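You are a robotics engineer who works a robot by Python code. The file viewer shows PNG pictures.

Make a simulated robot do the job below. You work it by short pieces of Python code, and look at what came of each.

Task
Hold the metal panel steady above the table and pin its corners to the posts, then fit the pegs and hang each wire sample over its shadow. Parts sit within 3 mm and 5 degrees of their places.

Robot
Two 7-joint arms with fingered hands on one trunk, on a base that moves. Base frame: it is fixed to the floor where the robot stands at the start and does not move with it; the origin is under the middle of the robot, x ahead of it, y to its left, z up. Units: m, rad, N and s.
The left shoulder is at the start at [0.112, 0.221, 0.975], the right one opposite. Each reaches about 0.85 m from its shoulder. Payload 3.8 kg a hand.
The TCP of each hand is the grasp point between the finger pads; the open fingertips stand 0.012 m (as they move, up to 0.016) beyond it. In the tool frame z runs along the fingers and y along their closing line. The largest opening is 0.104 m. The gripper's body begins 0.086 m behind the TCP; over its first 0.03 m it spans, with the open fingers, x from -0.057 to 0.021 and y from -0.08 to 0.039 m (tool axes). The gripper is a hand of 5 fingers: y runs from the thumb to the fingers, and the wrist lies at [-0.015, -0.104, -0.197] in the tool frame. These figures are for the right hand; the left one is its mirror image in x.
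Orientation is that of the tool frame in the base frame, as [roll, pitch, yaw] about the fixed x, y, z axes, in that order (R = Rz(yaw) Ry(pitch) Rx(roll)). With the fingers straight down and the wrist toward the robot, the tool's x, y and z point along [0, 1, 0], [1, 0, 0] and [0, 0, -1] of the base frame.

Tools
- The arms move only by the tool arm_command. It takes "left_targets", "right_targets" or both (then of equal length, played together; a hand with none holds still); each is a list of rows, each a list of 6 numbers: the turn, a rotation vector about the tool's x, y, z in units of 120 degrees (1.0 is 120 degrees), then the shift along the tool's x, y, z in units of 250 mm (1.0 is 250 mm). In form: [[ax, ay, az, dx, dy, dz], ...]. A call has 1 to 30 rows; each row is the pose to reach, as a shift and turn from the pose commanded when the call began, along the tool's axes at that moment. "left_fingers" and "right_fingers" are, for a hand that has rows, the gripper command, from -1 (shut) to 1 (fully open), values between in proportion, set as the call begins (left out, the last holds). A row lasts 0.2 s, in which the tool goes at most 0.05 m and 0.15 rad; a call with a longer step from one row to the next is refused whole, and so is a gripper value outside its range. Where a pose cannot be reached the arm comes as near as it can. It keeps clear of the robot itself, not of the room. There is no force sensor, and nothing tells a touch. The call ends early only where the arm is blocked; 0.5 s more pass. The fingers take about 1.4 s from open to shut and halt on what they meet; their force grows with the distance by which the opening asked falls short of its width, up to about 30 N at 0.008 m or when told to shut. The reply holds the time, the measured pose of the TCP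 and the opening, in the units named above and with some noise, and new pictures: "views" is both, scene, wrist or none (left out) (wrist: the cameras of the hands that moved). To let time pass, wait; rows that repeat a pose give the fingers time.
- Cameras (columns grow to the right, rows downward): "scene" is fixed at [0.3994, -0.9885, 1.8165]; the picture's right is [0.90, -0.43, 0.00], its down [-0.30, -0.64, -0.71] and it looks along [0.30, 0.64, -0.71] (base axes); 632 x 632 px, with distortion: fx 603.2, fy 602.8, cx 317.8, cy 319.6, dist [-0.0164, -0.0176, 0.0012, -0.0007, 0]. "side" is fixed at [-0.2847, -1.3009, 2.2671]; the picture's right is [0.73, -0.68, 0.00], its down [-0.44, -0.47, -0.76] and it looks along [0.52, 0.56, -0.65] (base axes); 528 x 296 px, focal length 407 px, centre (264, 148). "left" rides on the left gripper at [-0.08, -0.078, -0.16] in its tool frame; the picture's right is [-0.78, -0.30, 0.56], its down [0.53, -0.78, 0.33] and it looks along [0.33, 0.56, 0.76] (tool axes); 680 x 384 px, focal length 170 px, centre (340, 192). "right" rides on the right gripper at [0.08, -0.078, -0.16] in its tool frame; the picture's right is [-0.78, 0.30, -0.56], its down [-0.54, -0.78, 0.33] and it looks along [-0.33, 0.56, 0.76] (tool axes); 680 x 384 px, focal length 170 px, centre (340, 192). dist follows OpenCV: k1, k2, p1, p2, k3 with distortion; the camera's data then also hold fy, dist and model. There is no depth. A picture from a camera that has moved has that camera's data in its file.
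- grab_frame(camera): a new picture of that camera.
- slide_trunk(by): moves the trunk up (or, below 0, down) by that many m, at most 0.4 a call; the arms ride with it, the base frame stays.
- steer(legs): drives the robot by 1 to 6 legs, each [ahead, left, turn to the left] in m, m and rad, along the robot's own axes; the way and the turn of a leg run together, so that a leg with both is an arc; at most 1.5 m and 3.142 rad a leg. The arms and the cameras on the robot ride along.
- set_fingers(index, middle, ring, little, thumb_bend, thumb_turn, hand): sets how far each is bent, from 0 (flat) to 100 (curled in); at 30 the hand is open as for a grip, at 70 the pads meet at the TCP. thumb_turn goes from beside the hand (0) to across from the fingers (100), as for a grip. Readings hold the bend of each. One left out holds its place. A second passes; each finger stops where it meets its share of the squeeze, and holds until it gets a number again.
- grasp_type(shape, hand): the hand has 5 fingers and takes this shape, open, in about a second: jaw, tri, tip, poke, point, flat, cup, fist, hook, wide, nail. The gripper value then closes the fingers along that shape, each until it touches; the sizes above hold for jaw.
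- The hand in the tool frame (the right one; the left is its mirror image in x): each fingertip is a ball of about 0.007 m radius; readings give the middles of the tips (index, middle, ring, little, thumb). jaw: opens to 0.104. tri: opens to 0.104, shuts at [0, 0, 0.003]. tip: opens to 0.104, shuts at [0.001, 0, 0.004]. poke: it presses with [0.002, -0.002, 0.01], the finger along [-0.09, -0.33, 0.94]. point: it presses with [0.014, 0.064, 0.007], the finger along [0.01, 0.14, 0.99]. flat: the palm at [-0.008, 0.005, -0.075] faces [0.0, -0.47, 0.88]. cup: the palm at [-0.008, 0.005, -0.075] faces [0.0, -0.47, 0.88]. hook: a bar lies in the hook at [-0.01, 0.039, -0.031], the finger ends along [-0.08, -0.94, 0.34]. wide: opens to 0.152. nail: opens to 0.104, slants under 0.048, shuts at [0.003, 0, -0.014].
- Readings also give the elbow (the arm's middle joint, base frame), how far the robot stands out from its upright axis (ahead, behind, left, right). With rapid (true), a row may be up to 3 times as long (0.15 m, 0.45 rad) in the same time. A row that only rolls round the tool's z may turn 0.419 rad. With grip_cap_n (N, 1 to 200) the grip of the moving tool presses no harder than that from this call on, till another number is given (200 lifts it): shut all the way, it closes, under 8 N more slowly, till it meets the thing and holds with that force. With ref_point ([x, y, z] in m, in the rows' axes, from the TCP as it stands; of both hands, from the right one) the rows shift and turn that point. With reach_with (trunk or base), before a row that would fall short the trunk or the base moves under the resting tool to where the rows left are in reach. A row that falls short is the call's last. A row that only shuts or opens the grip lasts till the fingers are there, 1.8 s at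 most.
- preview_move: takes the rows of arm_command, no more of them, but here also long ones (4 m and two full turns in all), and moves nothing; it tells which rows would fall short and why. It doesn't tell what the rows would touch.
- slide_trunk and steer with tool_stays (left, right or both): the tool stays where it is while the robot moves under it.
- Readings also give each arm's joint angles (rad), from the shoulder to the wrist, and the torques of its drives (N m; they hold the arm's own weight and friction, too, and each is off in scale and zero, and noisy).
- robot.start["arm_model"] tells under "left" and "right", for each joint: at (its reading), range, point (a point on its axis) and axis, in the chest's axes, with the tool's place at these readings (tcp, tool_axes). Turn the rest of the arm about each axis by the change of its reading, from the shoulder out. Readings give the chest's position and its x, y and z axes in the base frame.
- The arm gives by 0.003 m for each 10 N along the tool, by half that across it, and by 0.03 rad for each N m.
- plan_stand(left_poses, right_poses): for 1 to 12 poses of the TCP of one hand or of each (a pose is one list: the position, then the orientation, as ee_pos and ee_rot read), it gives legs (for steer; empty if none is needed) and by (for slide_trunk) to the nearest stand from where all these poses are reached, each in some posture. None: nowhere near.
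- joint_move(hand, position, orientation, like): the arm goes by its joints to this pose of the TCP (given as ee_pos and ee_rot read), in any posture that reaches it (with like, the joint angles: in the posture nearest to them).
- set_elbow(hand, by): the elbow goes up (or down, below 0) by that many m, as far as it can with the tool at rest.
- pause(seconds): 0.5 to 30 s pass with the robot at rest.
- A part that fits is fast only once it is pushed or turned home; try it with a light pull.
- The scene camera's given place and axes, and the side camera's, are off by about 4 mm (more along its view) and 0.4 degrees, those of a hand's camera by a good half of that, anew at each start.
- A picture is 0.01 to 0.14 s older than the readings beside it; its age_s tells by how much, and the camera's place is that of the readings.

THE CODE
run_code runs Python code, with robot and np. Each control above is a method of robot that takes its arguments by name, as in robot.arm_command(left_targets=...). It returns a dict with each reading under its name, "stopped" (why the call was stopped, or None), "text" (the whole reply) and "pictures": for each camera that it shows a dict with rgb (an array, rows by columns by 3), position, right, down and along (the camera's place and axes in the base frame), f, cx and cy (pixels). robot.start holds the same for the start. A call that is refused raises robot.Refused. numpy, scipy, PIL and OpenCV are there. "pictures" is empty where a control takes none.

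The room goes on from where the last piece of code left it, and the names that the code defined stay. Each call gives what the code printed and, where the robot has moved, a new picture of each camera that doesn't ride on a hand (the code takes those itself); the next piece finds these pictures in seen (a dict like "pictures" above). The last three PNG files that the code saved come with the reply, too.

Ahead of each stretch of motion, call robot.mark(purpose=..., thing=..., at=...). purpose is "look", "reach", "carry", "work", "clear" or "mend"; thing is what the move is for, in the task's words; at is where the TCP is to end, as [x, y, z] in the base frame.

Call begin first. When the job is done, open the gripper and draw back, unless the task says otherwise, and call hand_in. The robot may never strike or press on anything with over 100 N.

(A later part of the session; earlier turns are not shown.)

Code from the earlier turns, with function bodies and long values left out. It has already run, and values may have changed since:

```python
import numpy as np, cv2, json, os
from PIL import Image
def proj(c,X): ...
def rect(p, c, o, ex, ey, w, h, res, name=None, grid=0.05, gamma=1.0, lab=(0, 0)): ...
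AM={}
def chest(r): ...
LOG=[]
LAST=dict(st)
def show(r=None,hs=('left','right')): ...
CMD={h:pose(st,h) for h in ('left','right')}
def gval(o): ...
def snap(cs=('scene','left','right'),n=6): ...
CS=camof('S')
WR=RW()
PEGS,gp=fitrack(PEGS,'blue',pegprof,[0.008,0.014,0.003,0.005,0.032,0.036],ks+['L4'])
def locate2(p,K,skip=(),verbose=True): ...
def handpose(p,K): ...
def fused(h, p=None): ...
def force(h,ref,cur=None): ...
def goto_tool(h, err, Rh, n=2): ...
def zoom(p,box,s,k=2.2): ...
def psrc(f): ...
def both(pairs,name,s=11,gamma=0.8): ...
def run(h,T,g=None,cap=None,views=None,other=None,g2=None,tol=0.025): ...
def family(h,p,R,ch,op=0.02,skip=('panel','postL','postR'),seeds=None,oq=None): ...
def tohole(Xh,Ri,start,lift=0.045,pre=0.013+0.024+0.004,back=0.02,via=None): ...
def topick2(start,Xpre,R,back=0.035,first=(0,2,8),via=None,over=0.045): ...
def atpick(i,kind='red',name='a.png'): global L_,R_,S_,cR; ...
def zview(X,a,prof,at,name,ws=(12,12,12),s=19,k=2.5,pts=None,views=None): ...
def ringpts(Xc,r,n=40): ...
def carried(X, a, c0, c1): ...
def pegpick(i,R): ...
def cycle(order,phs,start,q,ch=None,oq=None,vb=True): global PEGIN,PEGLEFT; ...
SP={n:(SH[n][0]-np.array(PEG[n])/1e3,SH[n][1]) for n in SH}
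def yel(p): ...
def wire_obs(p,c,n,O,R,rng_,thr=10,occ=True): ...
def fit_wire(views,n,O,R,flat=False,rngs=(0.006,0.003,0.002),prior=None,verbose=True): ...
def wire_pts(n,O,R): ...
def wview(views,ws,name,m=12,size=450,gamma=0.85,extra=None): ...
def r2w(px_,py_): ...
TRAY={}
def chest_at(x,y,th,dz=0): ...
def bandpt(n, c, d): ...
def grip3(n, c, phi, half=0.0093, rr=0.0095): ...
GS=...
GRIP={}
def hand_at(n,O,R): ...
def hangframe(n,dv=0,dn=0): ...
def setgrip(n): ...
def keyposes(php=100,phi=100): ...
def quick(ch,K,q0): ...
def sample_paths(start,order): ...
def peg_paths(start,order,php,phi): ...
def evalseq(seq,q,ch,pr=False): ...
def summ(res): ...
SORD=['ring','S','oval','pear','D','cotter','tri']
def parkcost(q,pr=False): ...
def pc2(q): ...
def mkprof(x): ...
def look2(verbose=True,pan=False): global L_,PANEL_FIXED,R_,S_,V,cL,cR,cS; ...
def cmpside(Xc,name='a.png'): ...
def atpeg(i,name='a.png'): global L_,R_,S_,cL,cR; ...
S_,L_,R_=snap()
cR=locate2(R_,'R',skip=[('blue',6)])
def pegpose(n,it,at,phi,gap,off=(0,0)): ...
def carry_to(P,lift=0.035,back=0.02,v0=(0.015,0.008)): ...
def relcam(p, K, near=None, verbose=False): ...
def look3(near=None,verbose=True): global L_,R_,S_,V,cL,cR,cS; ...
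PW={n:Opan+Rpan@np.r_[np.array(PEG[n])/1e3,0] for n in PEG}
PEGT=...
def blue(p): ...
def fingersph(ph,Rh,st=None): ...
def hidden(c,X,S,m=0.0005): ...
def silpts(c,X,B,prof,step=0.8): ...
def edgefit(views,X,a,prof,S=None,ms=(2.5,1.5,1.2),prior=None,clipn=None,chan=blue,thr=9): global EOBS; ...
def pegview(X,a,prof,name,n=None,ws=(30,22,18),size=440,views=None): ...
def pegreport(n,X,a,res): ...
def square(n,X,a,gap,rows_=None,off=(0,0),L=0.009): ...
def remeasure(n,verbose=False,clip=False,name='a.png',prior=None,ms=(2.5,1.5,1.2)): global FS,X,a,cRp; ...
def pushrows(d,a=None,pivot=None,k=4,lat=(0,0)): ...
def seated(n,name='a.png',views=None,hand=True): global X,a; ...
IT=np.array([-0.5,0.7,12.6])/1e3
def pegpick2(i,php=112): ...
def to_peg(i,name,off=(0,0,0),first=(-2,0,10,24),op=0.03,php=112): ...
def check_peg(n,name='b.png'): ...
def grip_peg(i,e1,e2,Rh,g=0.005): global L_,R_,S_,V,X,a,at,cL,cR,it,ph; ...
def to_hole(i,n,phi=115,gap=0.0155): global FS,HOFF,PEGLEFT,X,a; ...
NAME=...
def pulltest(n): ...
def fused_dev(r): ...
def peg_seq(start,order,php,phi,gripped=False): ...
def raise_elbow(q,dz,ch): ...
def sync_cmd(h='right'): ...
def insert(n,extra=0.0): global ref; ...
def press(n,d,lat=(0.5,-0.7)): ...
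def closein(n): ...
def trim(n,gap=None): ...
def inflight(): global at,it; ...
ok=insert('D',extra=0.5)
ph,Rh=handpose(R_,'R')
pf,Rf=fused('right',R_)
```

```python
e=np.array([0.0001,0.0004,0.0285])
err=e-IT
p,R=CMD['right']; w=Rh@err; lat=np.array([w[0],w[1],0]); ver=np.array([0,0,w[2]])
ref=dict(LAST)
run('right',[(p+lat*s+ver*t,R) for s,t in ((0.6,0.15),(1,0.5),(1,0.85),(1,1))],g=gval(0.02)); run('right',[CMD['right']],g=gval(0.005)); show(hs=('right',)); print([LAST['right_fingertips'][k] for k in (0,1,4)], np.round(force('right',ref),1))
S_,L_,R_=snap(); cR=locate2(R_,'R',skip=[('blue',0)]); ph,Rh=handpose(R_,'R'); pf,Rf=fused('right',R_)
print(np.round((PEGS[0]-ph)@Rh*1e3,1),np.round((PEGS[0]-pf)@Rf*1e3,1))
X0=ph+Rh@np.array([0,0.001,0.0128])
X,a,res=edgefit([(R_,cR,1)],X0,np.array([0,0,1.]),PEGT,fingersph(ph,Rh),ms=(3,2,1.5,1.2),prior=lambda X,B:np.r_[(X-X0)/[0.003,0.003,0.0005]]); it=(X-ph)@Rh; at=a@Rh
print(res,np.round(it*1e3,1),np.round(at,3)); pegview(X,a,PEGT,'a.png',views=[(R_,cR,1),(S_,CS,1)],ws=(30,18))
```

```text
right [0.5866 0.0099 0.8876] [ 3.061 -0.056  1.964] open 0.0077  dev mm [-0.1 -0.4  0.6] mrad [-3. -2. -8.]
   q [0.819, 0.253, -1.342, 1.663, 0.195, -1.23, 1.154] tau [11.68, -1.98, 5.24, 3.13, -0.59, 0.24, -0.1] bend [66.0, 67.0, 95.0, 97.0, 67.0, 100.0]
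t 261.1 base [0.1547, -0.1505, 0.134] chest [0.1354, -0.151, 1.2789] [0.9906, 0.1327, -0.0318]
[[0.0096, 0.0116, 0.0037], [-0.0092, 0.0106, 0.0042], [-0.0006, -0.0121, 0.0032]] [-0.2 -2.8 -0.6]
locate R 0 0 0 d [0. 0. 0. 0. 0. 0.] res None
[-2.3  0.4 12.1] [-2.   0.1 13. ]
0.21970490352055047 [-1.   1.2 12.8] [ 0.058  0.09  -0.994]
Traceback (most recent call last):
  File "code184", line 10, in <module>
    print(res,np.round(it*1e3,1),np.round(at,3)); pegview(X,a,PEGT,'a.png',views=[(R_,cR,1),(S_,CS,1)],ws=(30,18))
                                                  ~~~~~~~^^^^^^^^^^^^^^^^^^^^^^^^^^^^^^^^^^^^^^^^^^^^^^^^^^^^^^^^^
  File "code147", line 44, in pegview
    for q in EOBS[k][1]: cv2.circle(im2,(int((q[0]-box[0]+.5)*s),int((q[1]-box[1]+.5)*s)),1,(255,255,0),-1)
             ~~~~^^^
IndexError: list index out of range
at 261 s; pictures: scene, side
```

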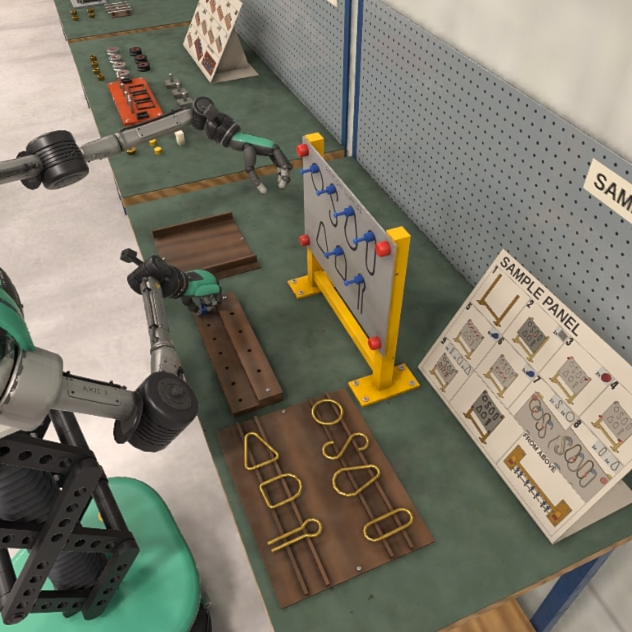

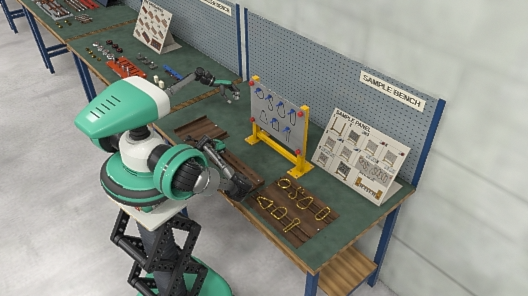

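```python
pegview(X,a,PEGT,'a.png',views=[(R_,cR,1)],ws=(30,))
```

```text
at 261 s; pictures: a.png
```

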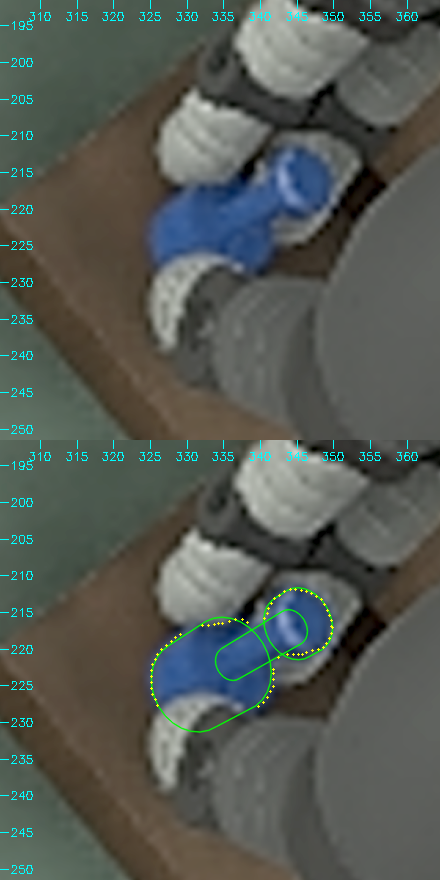

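```python
inflight()
to_hole(0,'tri',phi=118)
```

```text
n 17 end [ 1.07  0.32 -1.63  1.17 -1.37 -1.21  1.83] margin 0.66 maxdq 0.15 travel 4.3 min|j6| 1.17 err 0.0000 elbow [ 0.46 -0.4   1.13]
clear mm: panel 18@14, rack 19@0, rack2 28@0, table 42@0, PD 46@14, postL 53@14
right [ 0.812  -0.0789  1.0917] [1.502 0.496 1.554] open 0.0101  dev mm [ 0.6  0.8 -0. ] mrad [-7.  1. -2.]
   q [1.08, 0.323, -1.642, 1.175, -1.36, -1.213, 1.826] tau [16.83, -0.98, 6.25, 1.62, -0.66, -0.74, -0.01] bend [67.0, 68.0, 100.0, 100.0, 67.0, 100.0]
t 265.2 base [0.1546, -0.1506, 0.134] chest [0.1358, -0.151, 1.2785] [0.9906, 0.1327, -0.0323]
hand offset [ 1.5 -3.1 -1.6]
res 0.20 [21, 47, 43] base [ 0.62  2.13 15.14] tip [0.92 2.12 6.14] axis [-0.034  0.001  0.999] in tool [-2.6  3.2 13.4] [ 0.05   0.098 -0.994]
at 265 s; pictures: scene, side, a.png
```

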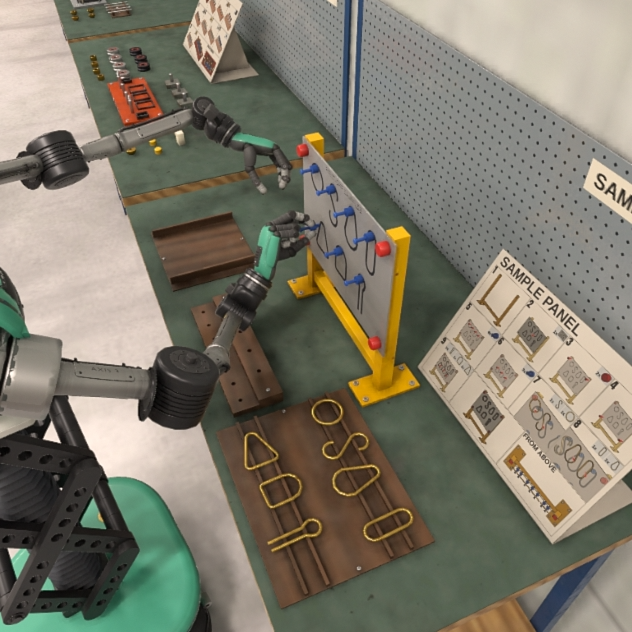

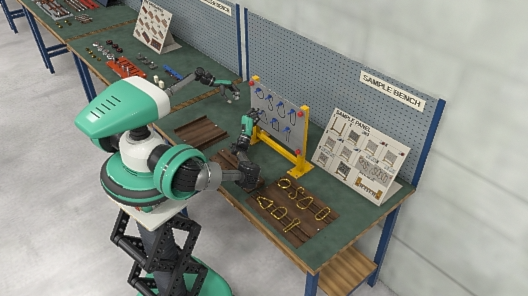

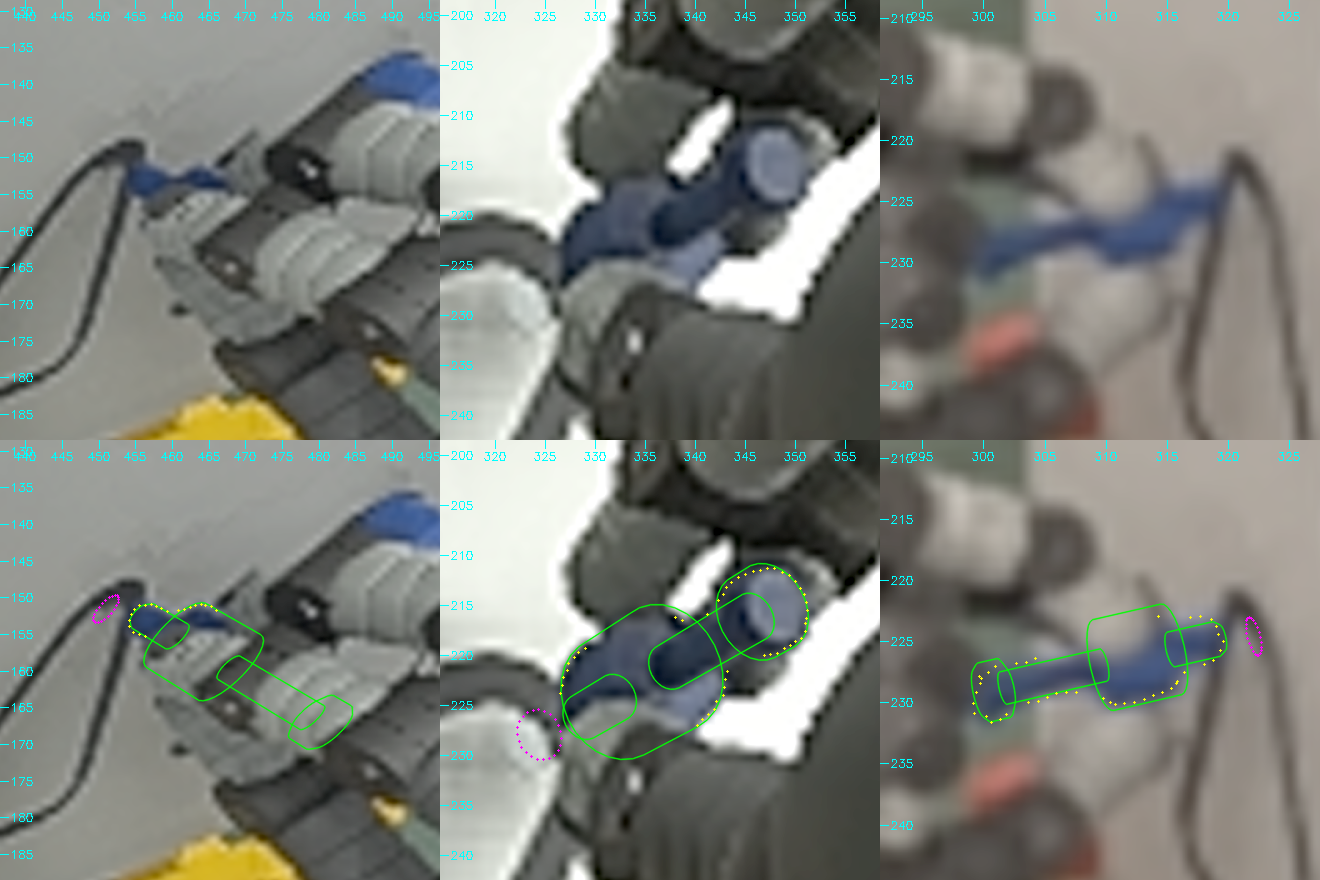

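```python
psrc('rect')
def holeview(n,p,c,name='b.png',w=0.016,N=500):
    g=np.linspace(-w,w,N); uu,vv=np.meshgrid(g,-g); P=PW[n]+uu[...,None]*WR[:,0]+vv[...,None]*WR[:,1]
    U=proj(c,P.reshape(-1,3)).reshape(N,N,2).astype(np.float32); im=cv2.remap(p['rgb'],U[...,0],U[...,1],cv2.INTER_CUBIC)
    f=im.astype(float); d=np.clip(128+8*(f[...,2]-f[...,0]),0,255).astype(np.uint8); im2=np.clip((f-150)*2.4,0,255).astype(np.uint8); im3=np.dstack([d]*3)
    out=[]
    for m in (im.copy(),im2.copy(),im3.copy()):
        cv2.circle(m,(N//2,N//2),int(0.003/w*N/2),(255,0,255),1); out.append(m)
    Image.fromarray(np.hstack(out)).save(name)
holeview('tri',R_,cR)
```

```text
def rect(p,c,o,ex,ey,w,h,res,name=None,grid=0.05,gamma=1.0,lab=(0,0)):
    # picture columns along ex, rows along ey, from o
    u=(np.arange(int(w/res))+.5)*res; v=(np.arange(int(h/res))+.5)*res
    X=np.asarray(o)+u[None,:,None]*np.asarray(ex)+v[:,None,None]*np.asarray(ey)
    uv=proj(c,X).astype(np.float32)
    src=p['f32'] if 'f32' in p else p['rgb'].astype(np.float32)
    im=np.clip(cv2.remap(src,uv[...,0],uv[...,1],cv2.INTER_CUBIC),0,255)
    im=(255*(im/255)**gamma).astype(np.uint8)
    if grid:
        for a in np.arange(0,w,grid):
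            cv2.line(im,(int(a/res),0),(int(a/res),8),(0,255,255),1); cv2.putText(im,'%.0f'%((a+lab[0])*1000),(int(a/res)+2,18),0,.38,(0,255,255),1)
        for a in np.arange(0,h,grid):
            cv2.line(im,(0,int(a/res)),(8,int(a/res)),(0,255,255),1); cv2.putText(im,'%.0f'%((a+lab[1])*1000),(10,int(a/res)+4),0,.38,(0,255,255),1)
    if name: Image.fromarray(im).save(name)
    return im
at 265 s; pictures: b.png
```

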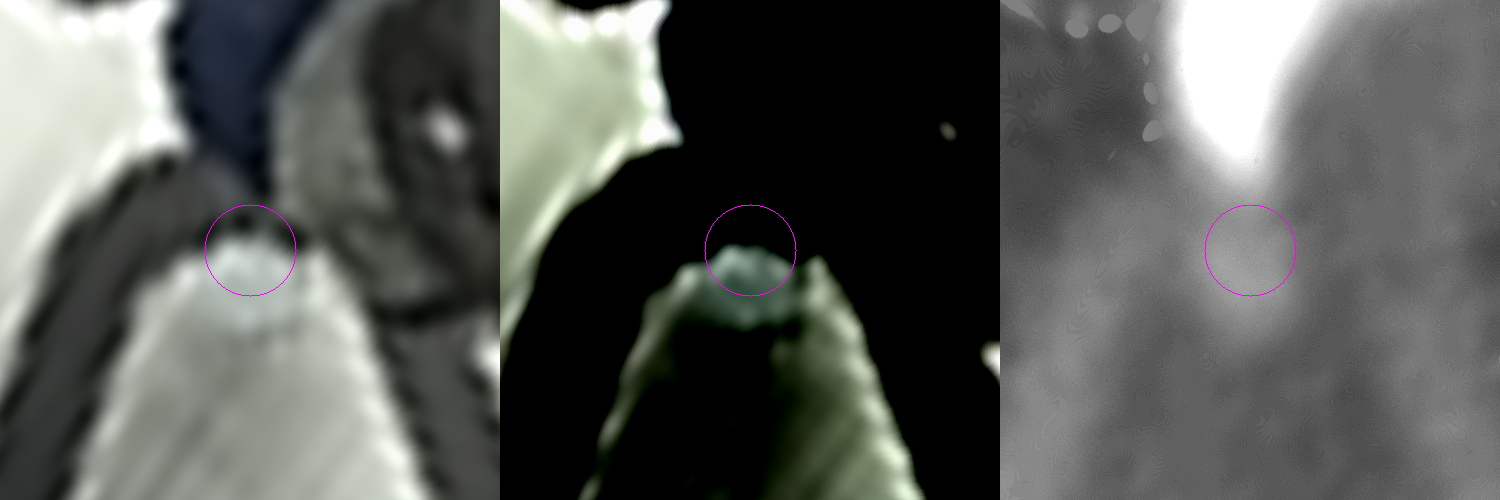

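```python
PW['tri']=PW['tri']-WR[:,1]*0.0005
ok=closein('tri'); print(ok)
```

```text
res 0.24 [19, 47, 43] base [ 0.43 -0.62 11.31] tip [ 0.38 -0.57  2.31] axis [ 0.005 -0.006  1.   ] in tool [-2.   3.1 13. ] [ 0.042  0.086 -0.995]
True
at 266 s; pictures: scene, side, a.png
```

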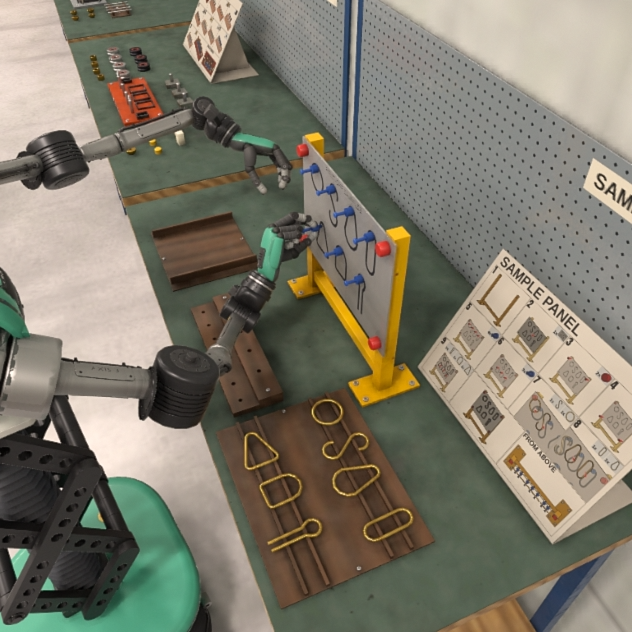

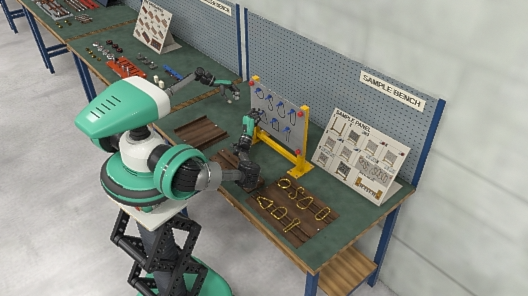

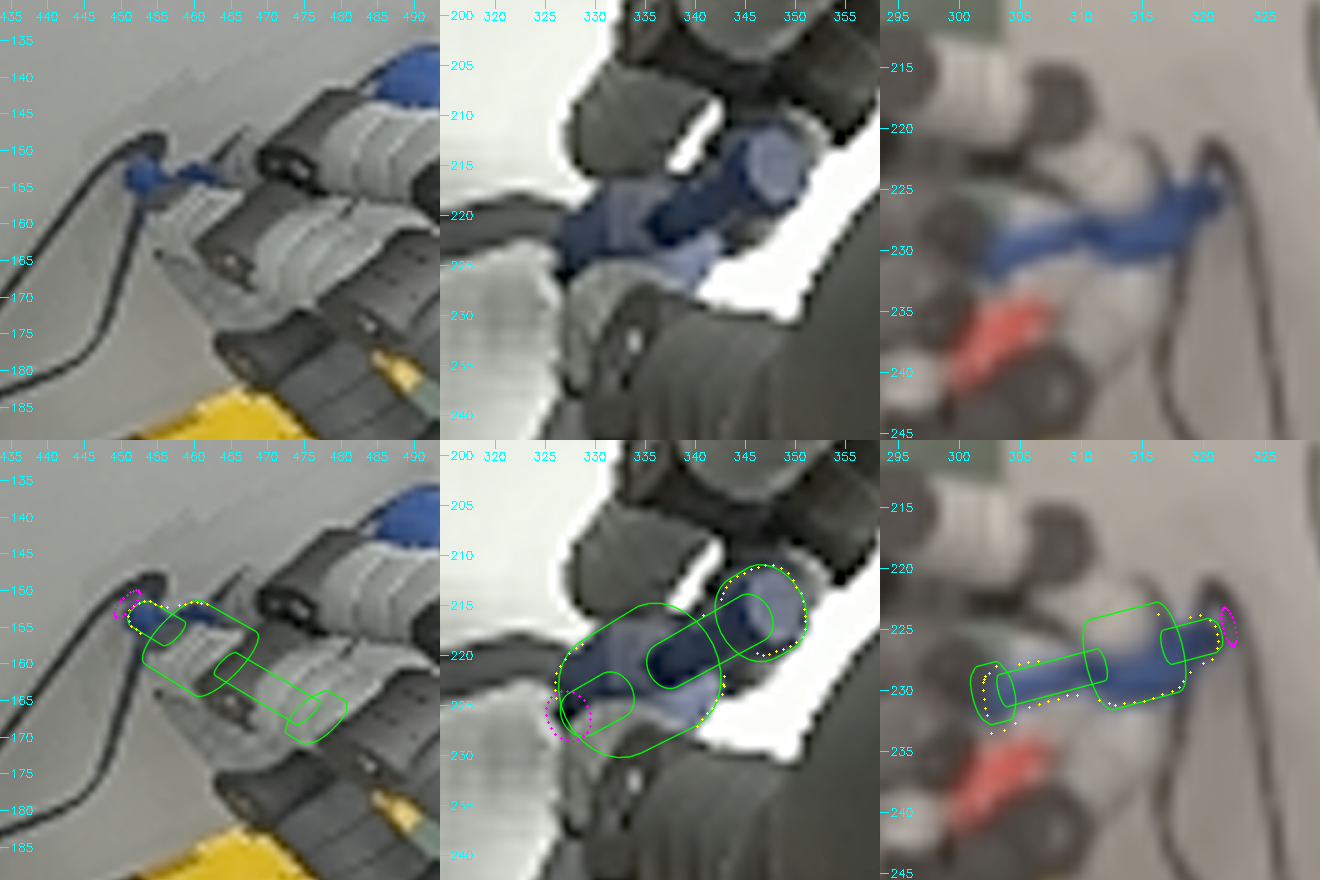

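```python
ok=insert('tri',extra=0.8); print(ok)
```

```text
F [-0.6  0.3 -5.2] res 0.21 [6, 48, 28] base [-0.33  0.32  6.19] tip [-0.24  0.3  -2.81] axis [-0.011  0.001  1.   ] in tool [-2.4  3.4 12.8] [ 0.053  0.101 -0.993]
F [ -2.6   1.  -13.5] res 0.17 [0, 45, 18] base [ 0.32 -0.01 -0.27] tip [ 0.68 -0.21 -9.26] axis [-0.04   0.023  0.999] in tool [-3.4  3.6 12.2] [ 0.073  0.137 -0.988]
back 12.2 F [2.1 0.3 5. ] res 0.22 [10, 43, 36] base [ 0.1   0.18 -0.1 ] tip [-0.07  0.06 -9.1 ] axis [0.019 0.014 1.   ] in tool [-2.2  3.9 14. ] [ 0.022  0.096 -0.995]
True
at 269 s; pictures: scene, side, a.png
```

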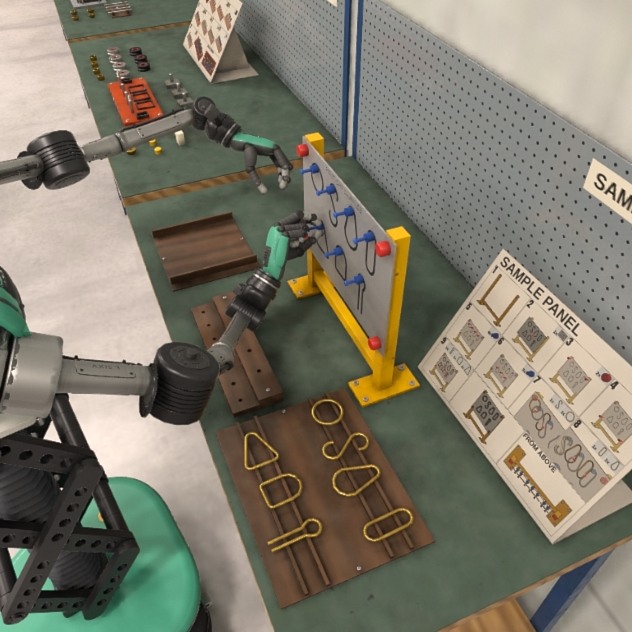

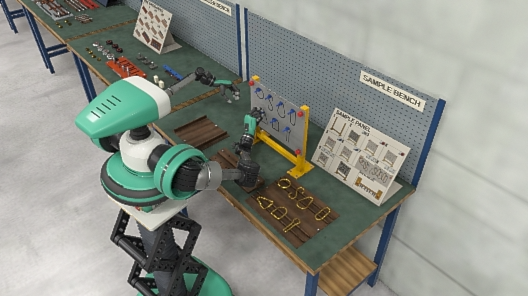

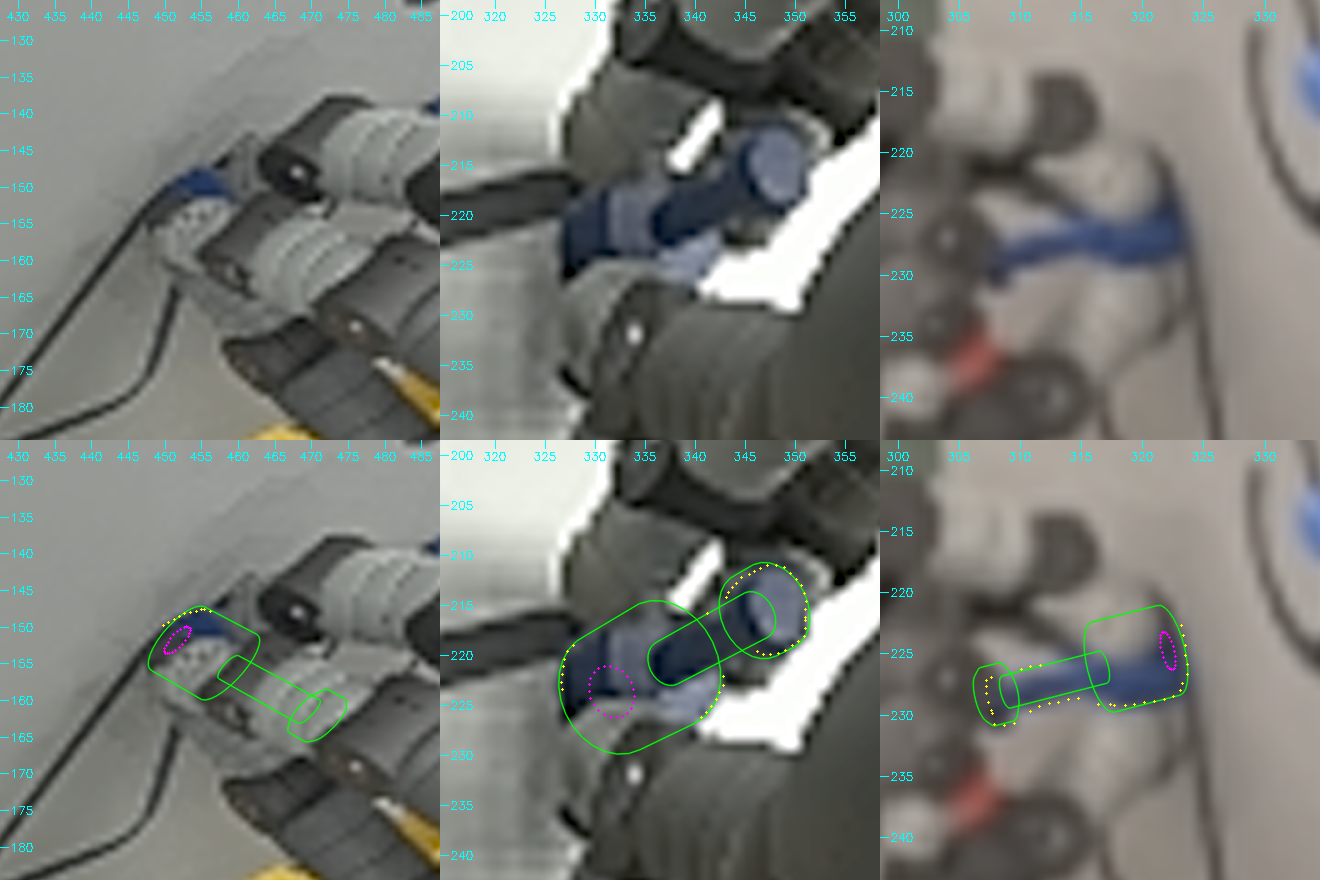

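```python
PEGIN=['oval','pear','S','ring','cotter','D','tri']
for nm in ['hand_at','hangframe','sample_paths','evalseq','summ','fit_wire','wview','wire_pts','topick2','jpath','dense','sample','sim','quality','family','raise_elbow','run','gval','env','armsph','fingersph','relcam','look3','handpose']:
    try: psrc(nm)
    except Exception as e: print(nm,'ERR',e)
```

```text
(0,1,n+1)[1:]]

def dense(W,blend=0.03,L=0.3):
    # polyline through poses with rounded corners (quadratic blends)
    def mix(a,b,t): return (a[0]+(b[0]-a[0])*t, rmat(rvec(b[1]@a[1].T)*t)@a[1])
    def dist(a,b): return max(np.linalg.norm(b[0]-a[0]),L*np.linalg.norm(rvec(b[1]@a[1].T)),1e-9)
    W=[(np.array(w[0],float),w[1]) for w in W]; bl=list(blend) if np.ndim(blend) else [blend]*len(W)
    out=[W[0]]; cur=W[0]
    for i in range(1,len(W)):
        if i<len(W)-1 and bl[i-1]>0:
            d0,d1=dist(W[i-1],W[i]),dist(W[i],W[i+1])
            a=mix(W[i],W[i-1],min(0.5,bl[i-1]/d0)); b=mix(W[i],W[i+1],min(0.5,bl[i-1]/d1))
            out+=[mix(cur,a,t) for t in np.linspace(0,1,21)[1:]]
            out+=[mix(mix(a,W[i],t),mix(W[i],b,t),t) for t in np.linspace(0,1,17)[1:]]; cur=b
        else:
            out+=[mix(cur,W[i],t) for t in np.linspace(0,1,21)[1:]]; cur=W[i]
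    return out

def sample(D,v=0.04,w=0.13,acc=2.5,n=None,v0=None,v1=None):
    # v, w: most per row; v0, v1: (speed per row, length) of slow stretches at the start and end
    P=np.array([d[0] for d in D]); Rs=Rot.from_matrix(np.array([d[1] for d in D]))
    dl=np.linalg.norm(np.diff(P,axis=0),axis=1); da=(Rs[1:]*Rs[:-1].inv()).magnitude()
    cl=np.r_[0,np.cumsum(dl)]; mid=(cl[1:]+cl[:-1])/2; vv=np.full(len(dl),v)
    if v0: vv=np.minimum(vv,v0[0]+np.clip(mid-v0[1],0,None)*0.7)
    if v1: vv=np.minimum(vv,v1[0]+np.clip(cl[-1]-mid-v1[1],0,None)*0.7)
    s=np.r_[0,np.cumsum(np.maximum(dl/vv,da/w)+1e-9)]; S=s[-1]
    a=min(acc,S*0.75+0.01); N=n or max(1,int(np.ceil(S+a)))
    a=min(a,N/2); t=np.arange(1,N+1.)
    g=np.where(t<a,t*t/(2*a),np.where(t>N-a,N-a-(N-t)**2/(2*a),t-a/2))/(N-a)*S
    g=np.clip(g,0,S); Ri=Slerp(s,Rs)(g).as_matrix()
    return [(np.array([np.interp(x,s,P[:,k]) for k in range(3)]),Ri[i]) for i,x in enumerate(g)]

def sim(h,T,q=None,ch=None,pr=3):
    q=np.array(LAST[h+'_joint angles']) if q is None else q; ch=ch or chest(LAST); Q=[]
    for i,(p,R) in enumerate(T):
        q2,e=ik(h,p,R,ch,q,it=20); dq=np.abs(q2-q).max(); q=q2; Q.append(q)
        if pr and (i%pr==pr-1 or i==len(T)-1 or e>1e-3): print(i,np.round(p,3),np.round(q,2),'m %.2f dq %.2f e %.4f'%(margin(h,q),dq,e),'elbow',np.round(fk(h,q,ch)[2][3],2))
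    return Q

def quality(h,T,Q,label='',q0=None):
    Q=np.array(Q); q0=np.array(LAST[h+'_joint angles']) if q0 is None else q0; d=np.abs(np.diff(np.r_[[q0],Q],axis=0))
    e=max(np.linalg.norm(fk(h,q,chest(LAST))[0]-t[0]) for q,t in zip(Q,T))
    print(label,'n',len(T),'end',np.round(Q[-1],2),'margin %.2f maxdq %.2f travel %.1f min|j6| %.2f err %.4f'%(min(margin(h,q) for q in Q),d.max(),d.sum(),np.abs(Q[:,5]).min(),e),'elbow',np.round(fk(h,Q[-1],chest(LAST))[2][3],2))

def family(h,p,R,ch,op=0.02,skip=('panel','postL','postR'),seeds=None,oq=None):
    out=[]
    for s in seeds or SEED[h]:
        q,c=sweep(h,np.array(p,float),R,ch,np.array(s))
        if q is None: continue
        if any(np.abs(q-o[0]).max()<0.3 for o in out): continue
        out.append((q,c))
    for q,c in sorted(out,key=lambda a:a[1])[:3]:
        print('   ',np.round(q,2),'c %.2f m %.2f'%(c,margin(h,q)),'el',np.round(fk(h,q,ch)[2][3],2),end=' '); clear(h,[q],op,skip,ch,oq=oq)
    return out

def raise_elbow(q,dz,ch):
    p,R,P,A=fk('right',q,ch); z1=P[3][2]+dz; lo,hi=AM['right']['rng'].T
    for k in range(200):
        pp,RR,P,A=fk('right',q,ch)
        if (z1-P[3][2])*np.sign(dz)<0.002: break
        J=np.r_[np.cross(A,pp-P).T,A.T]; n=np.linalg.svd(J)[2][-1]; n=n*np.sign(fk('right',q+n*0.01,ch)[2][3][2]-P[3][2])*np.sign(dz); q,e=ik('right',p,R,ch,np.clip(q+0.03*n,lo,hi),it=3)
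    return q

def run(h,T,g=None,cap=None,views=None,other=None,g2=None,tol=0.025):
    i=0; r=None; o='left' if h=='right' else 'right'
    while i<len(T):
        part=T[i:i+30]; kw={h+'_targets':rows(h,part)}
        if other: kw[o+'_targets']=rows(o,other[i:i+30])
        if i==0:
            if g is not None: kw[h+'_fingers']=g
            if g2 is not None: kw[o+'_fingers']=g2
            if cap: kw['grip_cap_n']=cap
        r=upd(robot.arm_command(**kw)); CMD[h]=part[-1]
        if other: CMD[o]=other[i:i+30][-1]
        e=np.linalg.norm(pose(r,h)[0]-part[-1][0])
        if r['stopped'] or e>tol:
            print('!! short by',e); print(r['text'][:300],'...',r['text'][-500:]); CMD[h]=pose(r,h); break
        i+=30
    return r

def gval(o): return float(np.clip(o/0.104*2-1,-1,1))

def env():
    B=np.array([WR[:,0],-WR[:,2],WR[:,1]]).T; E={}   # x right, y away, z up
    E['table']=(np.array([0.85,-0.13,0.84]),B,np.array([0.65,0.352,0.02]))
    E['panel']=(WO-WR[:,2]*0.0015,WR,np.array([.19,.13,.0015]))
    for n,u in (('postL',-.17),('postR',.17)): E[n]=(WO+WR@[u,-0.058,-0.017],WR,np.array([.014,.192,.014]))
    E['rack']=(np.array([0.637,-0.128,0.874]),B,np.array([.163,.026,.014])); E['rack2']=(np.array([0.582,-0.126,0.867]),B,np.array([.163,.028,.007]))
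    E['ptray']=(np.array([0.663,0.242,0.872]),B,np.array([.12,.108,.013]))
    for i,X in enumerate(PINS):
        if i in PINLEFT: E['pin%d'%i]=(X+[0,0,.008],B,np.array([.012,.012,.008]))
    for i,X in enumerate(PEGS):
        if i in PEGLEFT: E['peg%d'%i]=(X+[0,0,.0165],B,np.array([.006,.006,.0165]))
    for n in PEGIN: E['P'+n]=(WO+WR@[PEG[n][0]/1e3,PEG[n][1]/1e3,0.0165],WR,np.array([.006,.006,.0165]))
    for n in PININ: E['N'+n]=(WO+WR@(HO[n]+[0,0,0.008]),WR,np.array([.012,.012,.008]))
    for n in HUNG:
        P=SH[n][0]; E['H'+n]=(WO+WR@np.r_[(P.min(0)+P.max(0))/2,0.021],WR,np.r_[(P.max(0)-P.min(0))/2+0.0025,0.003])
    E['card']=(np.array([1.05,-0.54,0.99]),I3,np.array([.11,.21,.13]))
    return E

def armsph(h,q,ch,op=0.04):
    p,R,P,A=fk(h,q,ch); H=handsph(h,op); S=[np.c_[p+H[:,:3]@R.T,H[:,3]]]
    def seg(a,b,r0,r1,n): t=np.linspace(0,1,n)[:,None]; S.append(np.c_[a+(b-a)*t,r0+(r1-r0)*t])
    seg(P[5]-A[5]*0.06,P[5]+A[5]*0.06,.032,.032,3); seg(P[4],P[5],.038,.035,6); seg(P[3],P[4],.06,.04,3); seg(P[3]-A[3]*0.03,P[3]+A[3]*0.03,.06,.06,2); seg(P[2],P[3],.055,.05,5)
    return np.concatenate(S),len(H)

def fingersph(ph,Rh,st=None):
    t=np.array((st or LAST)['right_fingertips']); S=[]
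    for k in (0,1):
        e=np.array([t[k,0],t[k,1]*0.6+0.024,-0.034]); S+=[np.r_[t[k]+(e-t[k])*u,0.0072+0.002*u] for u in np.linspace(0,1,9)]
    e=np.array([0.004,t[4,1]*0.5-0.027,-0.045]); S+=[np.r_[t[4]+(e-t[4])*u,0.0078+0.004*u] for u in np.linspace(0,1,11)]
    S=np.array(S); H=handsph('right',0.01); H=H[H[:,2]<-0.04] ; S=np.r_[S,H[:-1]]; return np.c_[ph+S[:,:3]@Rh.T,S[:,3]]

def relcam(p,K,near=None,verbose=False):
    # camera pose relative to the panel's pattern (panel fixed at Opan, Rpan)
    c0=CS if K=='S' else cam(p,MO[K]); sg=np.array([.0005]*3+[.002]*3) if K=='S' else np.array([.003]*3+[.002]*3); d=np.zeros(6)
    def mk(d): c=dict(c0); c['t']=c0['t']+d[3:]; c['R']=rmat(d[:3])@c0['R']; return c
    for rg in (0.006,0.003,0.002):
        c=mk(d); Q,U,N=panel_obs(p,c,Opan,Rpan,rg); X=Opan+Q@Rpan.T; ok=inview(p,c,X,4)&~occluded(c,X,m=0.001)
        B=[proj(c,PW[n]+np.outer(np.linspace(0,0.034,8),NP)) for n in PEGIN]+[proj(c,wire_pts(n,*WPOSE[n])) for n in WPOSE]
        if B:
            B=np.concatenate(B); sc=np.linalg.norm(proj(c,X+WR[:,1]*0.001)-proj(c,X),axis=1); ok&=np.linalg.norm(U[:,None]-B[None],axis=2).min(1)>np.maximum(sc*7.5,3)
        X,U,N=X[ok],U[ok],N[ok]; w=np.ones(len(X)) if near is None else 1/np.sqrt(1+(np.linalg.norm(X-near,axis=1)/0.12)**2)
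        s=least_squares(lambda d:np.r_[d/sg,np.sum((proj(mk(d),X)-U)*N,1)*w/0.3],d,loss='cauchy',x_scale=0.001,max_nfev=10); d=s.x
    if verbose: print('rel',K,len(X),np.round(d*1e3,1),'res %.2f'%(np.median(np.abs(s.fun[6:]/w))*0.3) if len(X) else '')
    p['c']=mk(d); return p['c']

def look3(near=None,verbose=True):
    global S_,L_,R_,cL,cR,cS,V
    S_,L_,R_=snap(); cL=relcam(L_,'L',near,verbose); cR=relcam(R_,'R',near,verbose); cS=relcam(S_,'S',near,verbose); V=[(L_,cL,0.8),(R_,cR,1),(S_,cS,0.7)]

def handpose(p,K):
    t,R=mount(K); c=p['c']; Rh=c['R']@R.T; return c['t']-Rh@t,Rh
at 269 s; pictures: none, as the robot has not moved
```

```python
print(GS)
for n in SORD: print(n,np.round(GRIP[n][0]*1e3,1),np.round(GRIP[n][2],4),np.round(np.array(GRIP[n][3])*1e3,1).tolist(), 'tray',np.round(TRAY[n][0],4),np.round(TRAY[n][1][:,1],3))
S_,L_,R_=snap()
res=0.0004; o=np.array([0.80,-0.28,0.8762]); ex=np.array([0,-1,0.]); ey=np.array([-1,0,0.])
im=rect(S_,CS,o,ex,ey,0.42,0.32,res)
def px(X): d=np.atleast_2d(X)-o; return np.c_[d@ex,d@ey]/res
for n in SORD:
    O,R=TRAY[n]; p,Rh=hand_at(n,O,R)
    W=O+np.c_[SP[n][:,:2],np.zeros(len(SP[n]))]@R.T
    for q in px(W)[::3]: cv2.circle(im,(int(q[0]),int(q[1])),1,(0,0,255),-1)
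    tips=np.array(GRIP[n][3]); 
    if tips.shape[1]==2: tips=np.c_[tips,np.zeros(len(tips))]
    for k,q in enumerate(px(O+tips@R.T)): cv2.circle(im,(int(q[0]),int(q[1])),int(0.007/res),(255,0,0) if k==len(tips)-1 else (0,255,0),1)
    q=px(O)[0]; cv2.circle(im,(int(q[0]),int(q[1])),int(0.0026/res),(255,255,255),1)
    q=px(p)[0]; cv2.drawMarker(im,(int(q[0]),int(q[1])),(255,0,255),0,10)
Image.fromarray(im).save('a.png')
```

```text
{'ring': ((0, -22.6), 90), 'S': ((0, -37), 90), 'pear': ((0, -37), 90), 'oval': ((0, -37), 90), 'D': ((0, -30), 90), 'cotter': ((0, -6.5), 166), 'tri': ((0, -4), 69)}
ring [ -0.  -23.1   3. ] 0.0595 [[-9.3, 13.7], [9.3, 13.6], [-0.0, -59.9]] tray [ 0.7389 -0.3617  0.8762] [ 1.  0. -0.]
S [ -0. -38.   3.] 0.0886 [[-9.3, 13.5], [9.3, 13.0], [-0.0, -89.3]] tray [ 0.7502 -0.4476  0.8761] [ 0.997 -0.076 -0.   ]
oval [ -0.  -38.3   3. ] 0.0885 [[-9.3, 13.0], [9.3, 13.0], [-0.0, -89.5]] tray [ 0.7438 -0.6104  0.8761] [1.    0.007 0.   ]
pear [ -0.  -37.7   3. ] 0.0876 [[-9.3, 13.3], [9.3, 12.8], [-0.0, -88.5]] tray [ 0.7365 -0.5132  0.8761] [ 1.    -0.027 -0.   ]
D [  0.  -29.5   3. ] 0.069 [[-9.3, 12.0], [9.3, 12.0], [-0.0, -71.0]] tray [ 0.603  -0.4748  0.8762] [ 1.    0.02 -0.  ]
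cotter [ 1.7 -6.9  3. ] 0.0301 [[-23.2, -10.3], [-16.2, 7.1], [23.0, -12.2]] tray [ 0.6002 -0.5611  0.8762] [ 1.     0.011 -0.   ]
tri [-10.7 -31.9   3. ] 0.0776 [[-3.0, 14.0], [14.4, 7.6], [-27.1, -74.7]] tray [ 0.5642 -0.3487  0.8762] [ 0.014  1.    -0.   ]
Traceback (most recent call last):
  File "code191", line 9, in <module>
    W=O+np.c_[SP[n][:,:2],np.zeros(len(SP[n]))]@R.T
              ~~~~~^^^^^^
TypeError: tuple indices must be integers or slices, not tuple
at 269 s; pictures: none, as the robot has not moved
```

```python
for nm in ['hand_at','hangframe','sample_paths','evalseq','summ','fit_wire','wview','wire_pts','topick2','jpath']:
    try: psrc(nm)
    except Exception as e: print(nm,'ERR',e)
im=rect(S_,CS,o,ex,ey,0.42,0.32,res)
for n in SORD:
    O,R=TRAY[n]; p,Rh=hand_at(n,O,R)
    W=wire_pts(n,O,R)
    for q in px(W)[::3]: cv2.circle(im,(int(q[0]),int(q[1])),1,(0,0,255),-1)
    tips=np.array(GRIP[n][3]); 
    if tips.shape[1]==2: tips=np.c_[tips,np.zeros(len(tips))]
    for k,q in enumerate(px(O+tips@R.T)): cv2.circle(im,(int(q[0]),int(q[1])),int(0.007/res),(255,0,0) if k==len(tips)-1 else (0,255,0),1)
    q=px(O)[0]; cv2.circle(im,(int(q[0]),int(q[1])),int(0.0026/res),(255,255,255),1)
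    q=px(p)[0]; cv2.drawMarker(im,(int(q[0]),int(q[1])),(255,0,255),0,10)
Image.fromarray(im).save('a.png')
```

```text
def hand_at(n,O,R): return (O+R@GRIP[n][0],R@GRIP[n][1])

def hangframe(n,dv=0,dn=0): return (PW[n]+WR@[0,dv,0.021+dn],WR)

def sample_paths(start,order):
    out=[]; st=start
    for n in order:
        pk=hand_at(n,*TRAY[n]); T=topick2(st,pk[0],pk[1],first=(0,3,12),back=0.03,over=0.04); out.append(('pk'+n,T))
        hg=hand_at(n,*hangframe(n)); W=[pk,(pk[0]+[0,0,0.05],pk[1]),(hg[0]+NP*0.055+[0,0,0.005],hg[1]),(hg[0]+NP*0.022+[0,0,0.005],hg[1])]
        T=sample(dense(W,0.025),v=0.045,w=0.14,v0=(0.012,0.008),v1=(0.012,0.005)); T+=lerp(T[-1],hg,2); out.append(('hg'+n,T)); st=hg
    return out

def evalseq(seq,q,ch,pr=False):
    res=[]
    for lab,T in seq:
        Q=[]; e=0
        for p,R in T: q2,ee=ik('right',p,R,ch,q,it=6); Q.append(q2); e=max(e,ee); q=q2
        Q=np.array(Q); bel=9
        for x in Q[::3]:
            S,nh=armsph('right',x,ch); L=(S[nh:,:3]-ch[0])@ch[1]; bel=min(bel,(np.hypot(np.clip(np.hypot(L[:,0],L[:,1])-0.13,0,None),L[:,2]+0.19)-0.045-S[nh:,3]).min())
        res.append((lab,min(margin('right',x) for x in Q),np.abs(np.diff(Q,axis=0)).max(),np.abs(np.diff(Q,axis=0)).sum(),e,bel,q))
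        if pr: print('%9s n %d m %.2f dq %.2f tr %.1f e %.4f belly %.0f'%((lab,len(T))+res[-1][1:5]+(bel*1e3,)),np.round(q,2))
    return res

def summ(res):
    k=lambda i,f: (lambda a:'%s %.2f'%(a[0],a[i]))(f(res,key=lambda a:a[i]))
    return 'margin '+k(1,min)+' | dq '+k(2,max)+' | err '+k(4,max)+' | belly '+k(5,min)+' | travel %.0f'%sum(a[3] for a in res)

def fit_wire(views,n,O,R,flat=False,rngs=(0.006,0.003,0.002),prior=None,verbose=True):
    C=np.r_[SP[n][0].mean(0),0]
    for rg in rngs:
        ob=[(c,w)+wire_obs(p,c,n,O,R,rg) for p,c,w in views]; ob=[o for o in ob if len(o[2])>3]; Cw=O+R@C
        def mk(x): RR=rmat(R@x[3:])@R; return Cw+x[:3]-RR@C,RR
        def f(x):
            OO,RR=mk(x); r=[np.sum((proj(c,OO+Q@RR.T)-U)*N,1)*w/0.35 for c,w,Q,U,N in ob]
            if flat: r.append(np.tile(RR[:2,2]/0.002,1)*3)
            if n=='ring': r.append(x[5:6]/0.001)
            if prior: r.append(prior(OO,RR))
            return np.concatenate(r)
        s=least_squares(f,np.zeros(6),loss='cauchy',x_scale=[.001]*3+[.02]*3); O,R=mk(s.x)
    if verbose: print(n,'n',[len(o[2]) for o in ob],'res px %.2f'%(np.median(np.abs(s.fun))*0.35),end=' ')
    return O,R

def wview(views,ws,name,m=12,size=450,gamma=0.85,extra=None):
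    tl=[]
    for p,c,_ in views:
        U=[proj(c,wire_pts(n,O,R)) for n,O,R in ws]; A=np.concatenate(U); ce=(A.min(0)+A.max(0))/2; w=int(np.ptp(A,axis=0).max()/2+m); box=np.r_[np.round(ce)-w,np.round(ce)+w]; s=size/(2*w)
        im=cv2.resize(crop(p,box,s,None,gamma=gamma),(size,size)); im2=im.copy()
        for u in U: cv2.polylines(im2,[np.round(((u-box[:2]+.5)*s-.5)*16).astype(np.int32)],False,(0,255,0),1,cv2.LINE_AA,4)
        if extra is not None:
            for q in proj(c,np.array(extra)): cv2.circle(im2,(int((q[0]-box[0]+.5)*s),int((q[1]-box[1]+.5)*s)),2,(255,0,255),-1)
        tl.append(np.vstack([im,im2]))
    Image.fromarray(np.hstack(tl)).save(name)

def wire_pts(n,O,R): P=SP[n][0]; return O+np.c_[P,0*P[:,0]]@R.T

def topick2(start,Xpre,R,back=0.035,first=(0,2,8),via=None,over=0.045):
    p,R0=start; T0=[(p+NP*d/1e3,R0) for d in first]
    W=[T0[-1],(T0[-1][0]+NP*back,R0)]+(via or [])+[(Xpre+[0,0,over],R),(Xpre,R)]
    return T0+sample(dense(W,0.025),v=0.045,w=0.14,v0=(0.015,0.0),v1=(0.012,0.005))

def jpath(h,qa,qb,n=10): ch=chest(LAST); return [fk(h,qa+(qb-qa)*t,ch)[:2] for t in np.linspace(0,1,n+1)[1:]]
at 269 s; pictures: a.png
```

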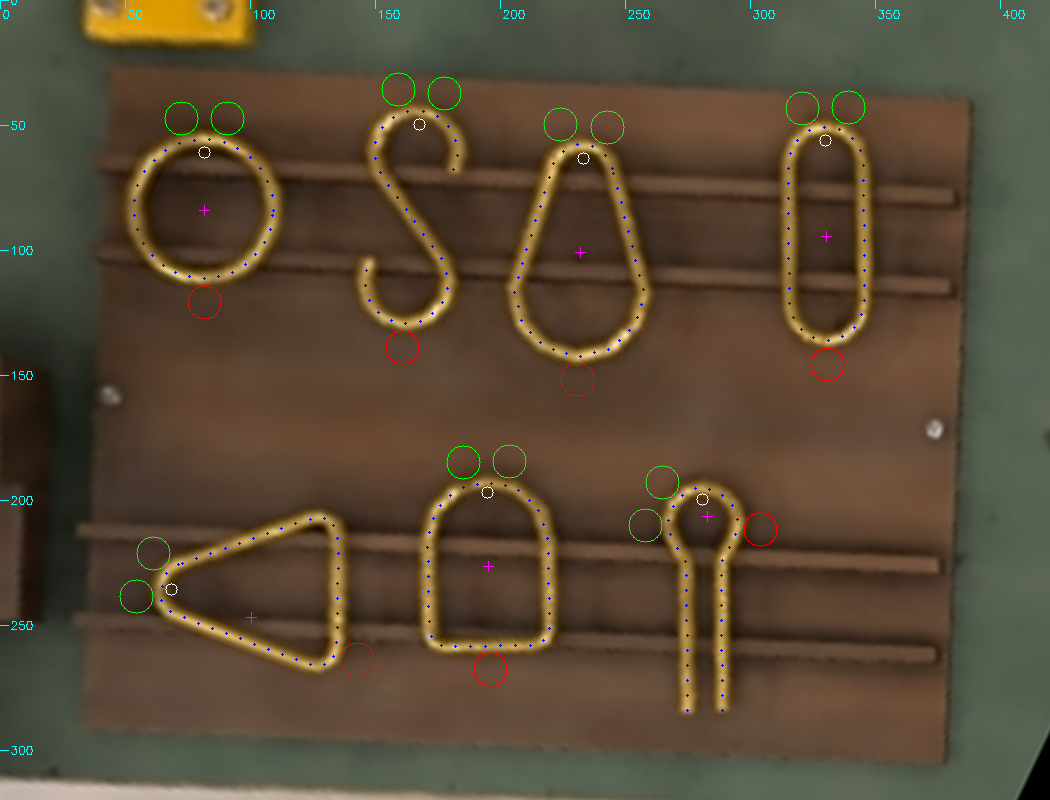

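```python
q0=np.array(LAST['right_joint angles']); ch=chest(LAST)
print(AM['right']['rng'].T)
seq=sample_paths(CMD['right'],SORD)
r=evalseq(seq,q0,ch,True)
print(type(LOG),len(LOG))
seen_=set()
for s in LOG:
    try:
        o_=s['right_opening'] if 'right_opening' in s else None
    except Exception as e: print(e); break
print([k for k in LAST.keys()])
```

```text
[[-1.1519 -0.4014 -2.5656  0.0349 -2.8623 -2.0071 -3.002 ]
 [ 2.9671  2.5656  2.5656  2.5133  2.8623  2.0071  3.002 ]]
   pkring n 21 m 0.56 dq 0.20 tr 5.8 e 0.0000 belly 108 [ 1.    1.05 -1.39  1.71  0.62 -0.88  1.11]
   hgring n 20 m 0.48 dq 0.20 tr 6.1 e 0.0000 belly 106 [ 1.17  0.15 -1.54  1.16 -1.1  -1.41  1.95]
      pkS n 20 m 0.46 dq 0.22 tr 6.6 e 0.0000 belly 105 [ 0.99  1.21 -1.41  1.69  0.69 -0.77  1.07]
      hgS n 20 m 0.41 dq 0.22 tr 6.3 e 0.0000 belly 113 [ 1.08  0.4  -1.48  1.38 -1.17 -1.39  1.97]
   pkoval n 21 m 0.42 dq 0.43 tr 8.6 e 0.0000 belly 113 [ 1.04  1.39 -1.5   1.39  1.38 -0.43  0.26]
   hgoval n 20 m 0.40 dq 0.46 tr 8.2 e 0.0000 belly 137 [ 1.08  0.85 -1.52  1.66 -1.17 -1.35  2.15]
   pkpear n 20 m 0.40 dq 0.28 tr 6.4 e 0.0000 belly 136 [ 1.14  1.35 -1.62  1.65  0.86 -0.57  0.9 ]
   hgpear n 20 m 0.36 dq 0.28 tr 6.8 e 0.0000 belly 128 [ 1.13  0.64 -1.55  1.56 -1.13 -1.41  2.05]
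      pkD n 20 m 0.15 dq 0.23 tr 6.1 e 0.0000 belly 128 [ 0.94  1.62 -1.6   2.12  0.43 -0.61  1.29]
      hgD n 20 m 0.18 dq 0.28 tr 7.2 e 0.0000 belly 108 [ 1.    0.37 -1.64  1.15 -1.22 -1.5   2.23]
 pkcotter n 23 m 0.00 dq 1.59 tr 16.4 e 0.1243 belly 106 [-1.09  2.57 -0.56  1.71 -1.77 -0.99  3.  ]
 hgcotter n 20 m 0.00 dq 0.29 tr 6.8 e 0.0977 belly 173 [-1.15  2.57  0.34  1.72 -0.92 -1.17  1.61]
    pktri n 20 m 0.00 dq 0.24 tr 6.7 e 0.0005 belly 172 [-1.01  1.84  0.33  1.95 -0.91  0.35  2.  ]
    hgtri n 24 m 0.00 dq 0.35 tr 7.5 e 0.2240 belly 140 [-1.15  2.57  0.7   1.96 -0.32 -1.56  2.62]
<class 'list'> 129
['stopped', 'text', 'clock', 'left_ee_pos', 'left_ee_rot', 'left_opening', 'left_shape', 'left_bend', 'left_fingertips', 'left_joint angles', 'left_joint torques', 'left_elbow', 'right_ee_pos', 'right_ee_rot', 'right_opening', 'right_shape', 'right_bend', 'right_fingertips', 'right_joint angles', 'right_joint torques', 'right_elbow', "right joints allow a turn about the tool's z of", 'trunk travel left (down, up)', 'robot x, y, heading', 'stands out', 'chest position', 'chest axes']
at 269 s; pictures: none, as the robot has not moved
```

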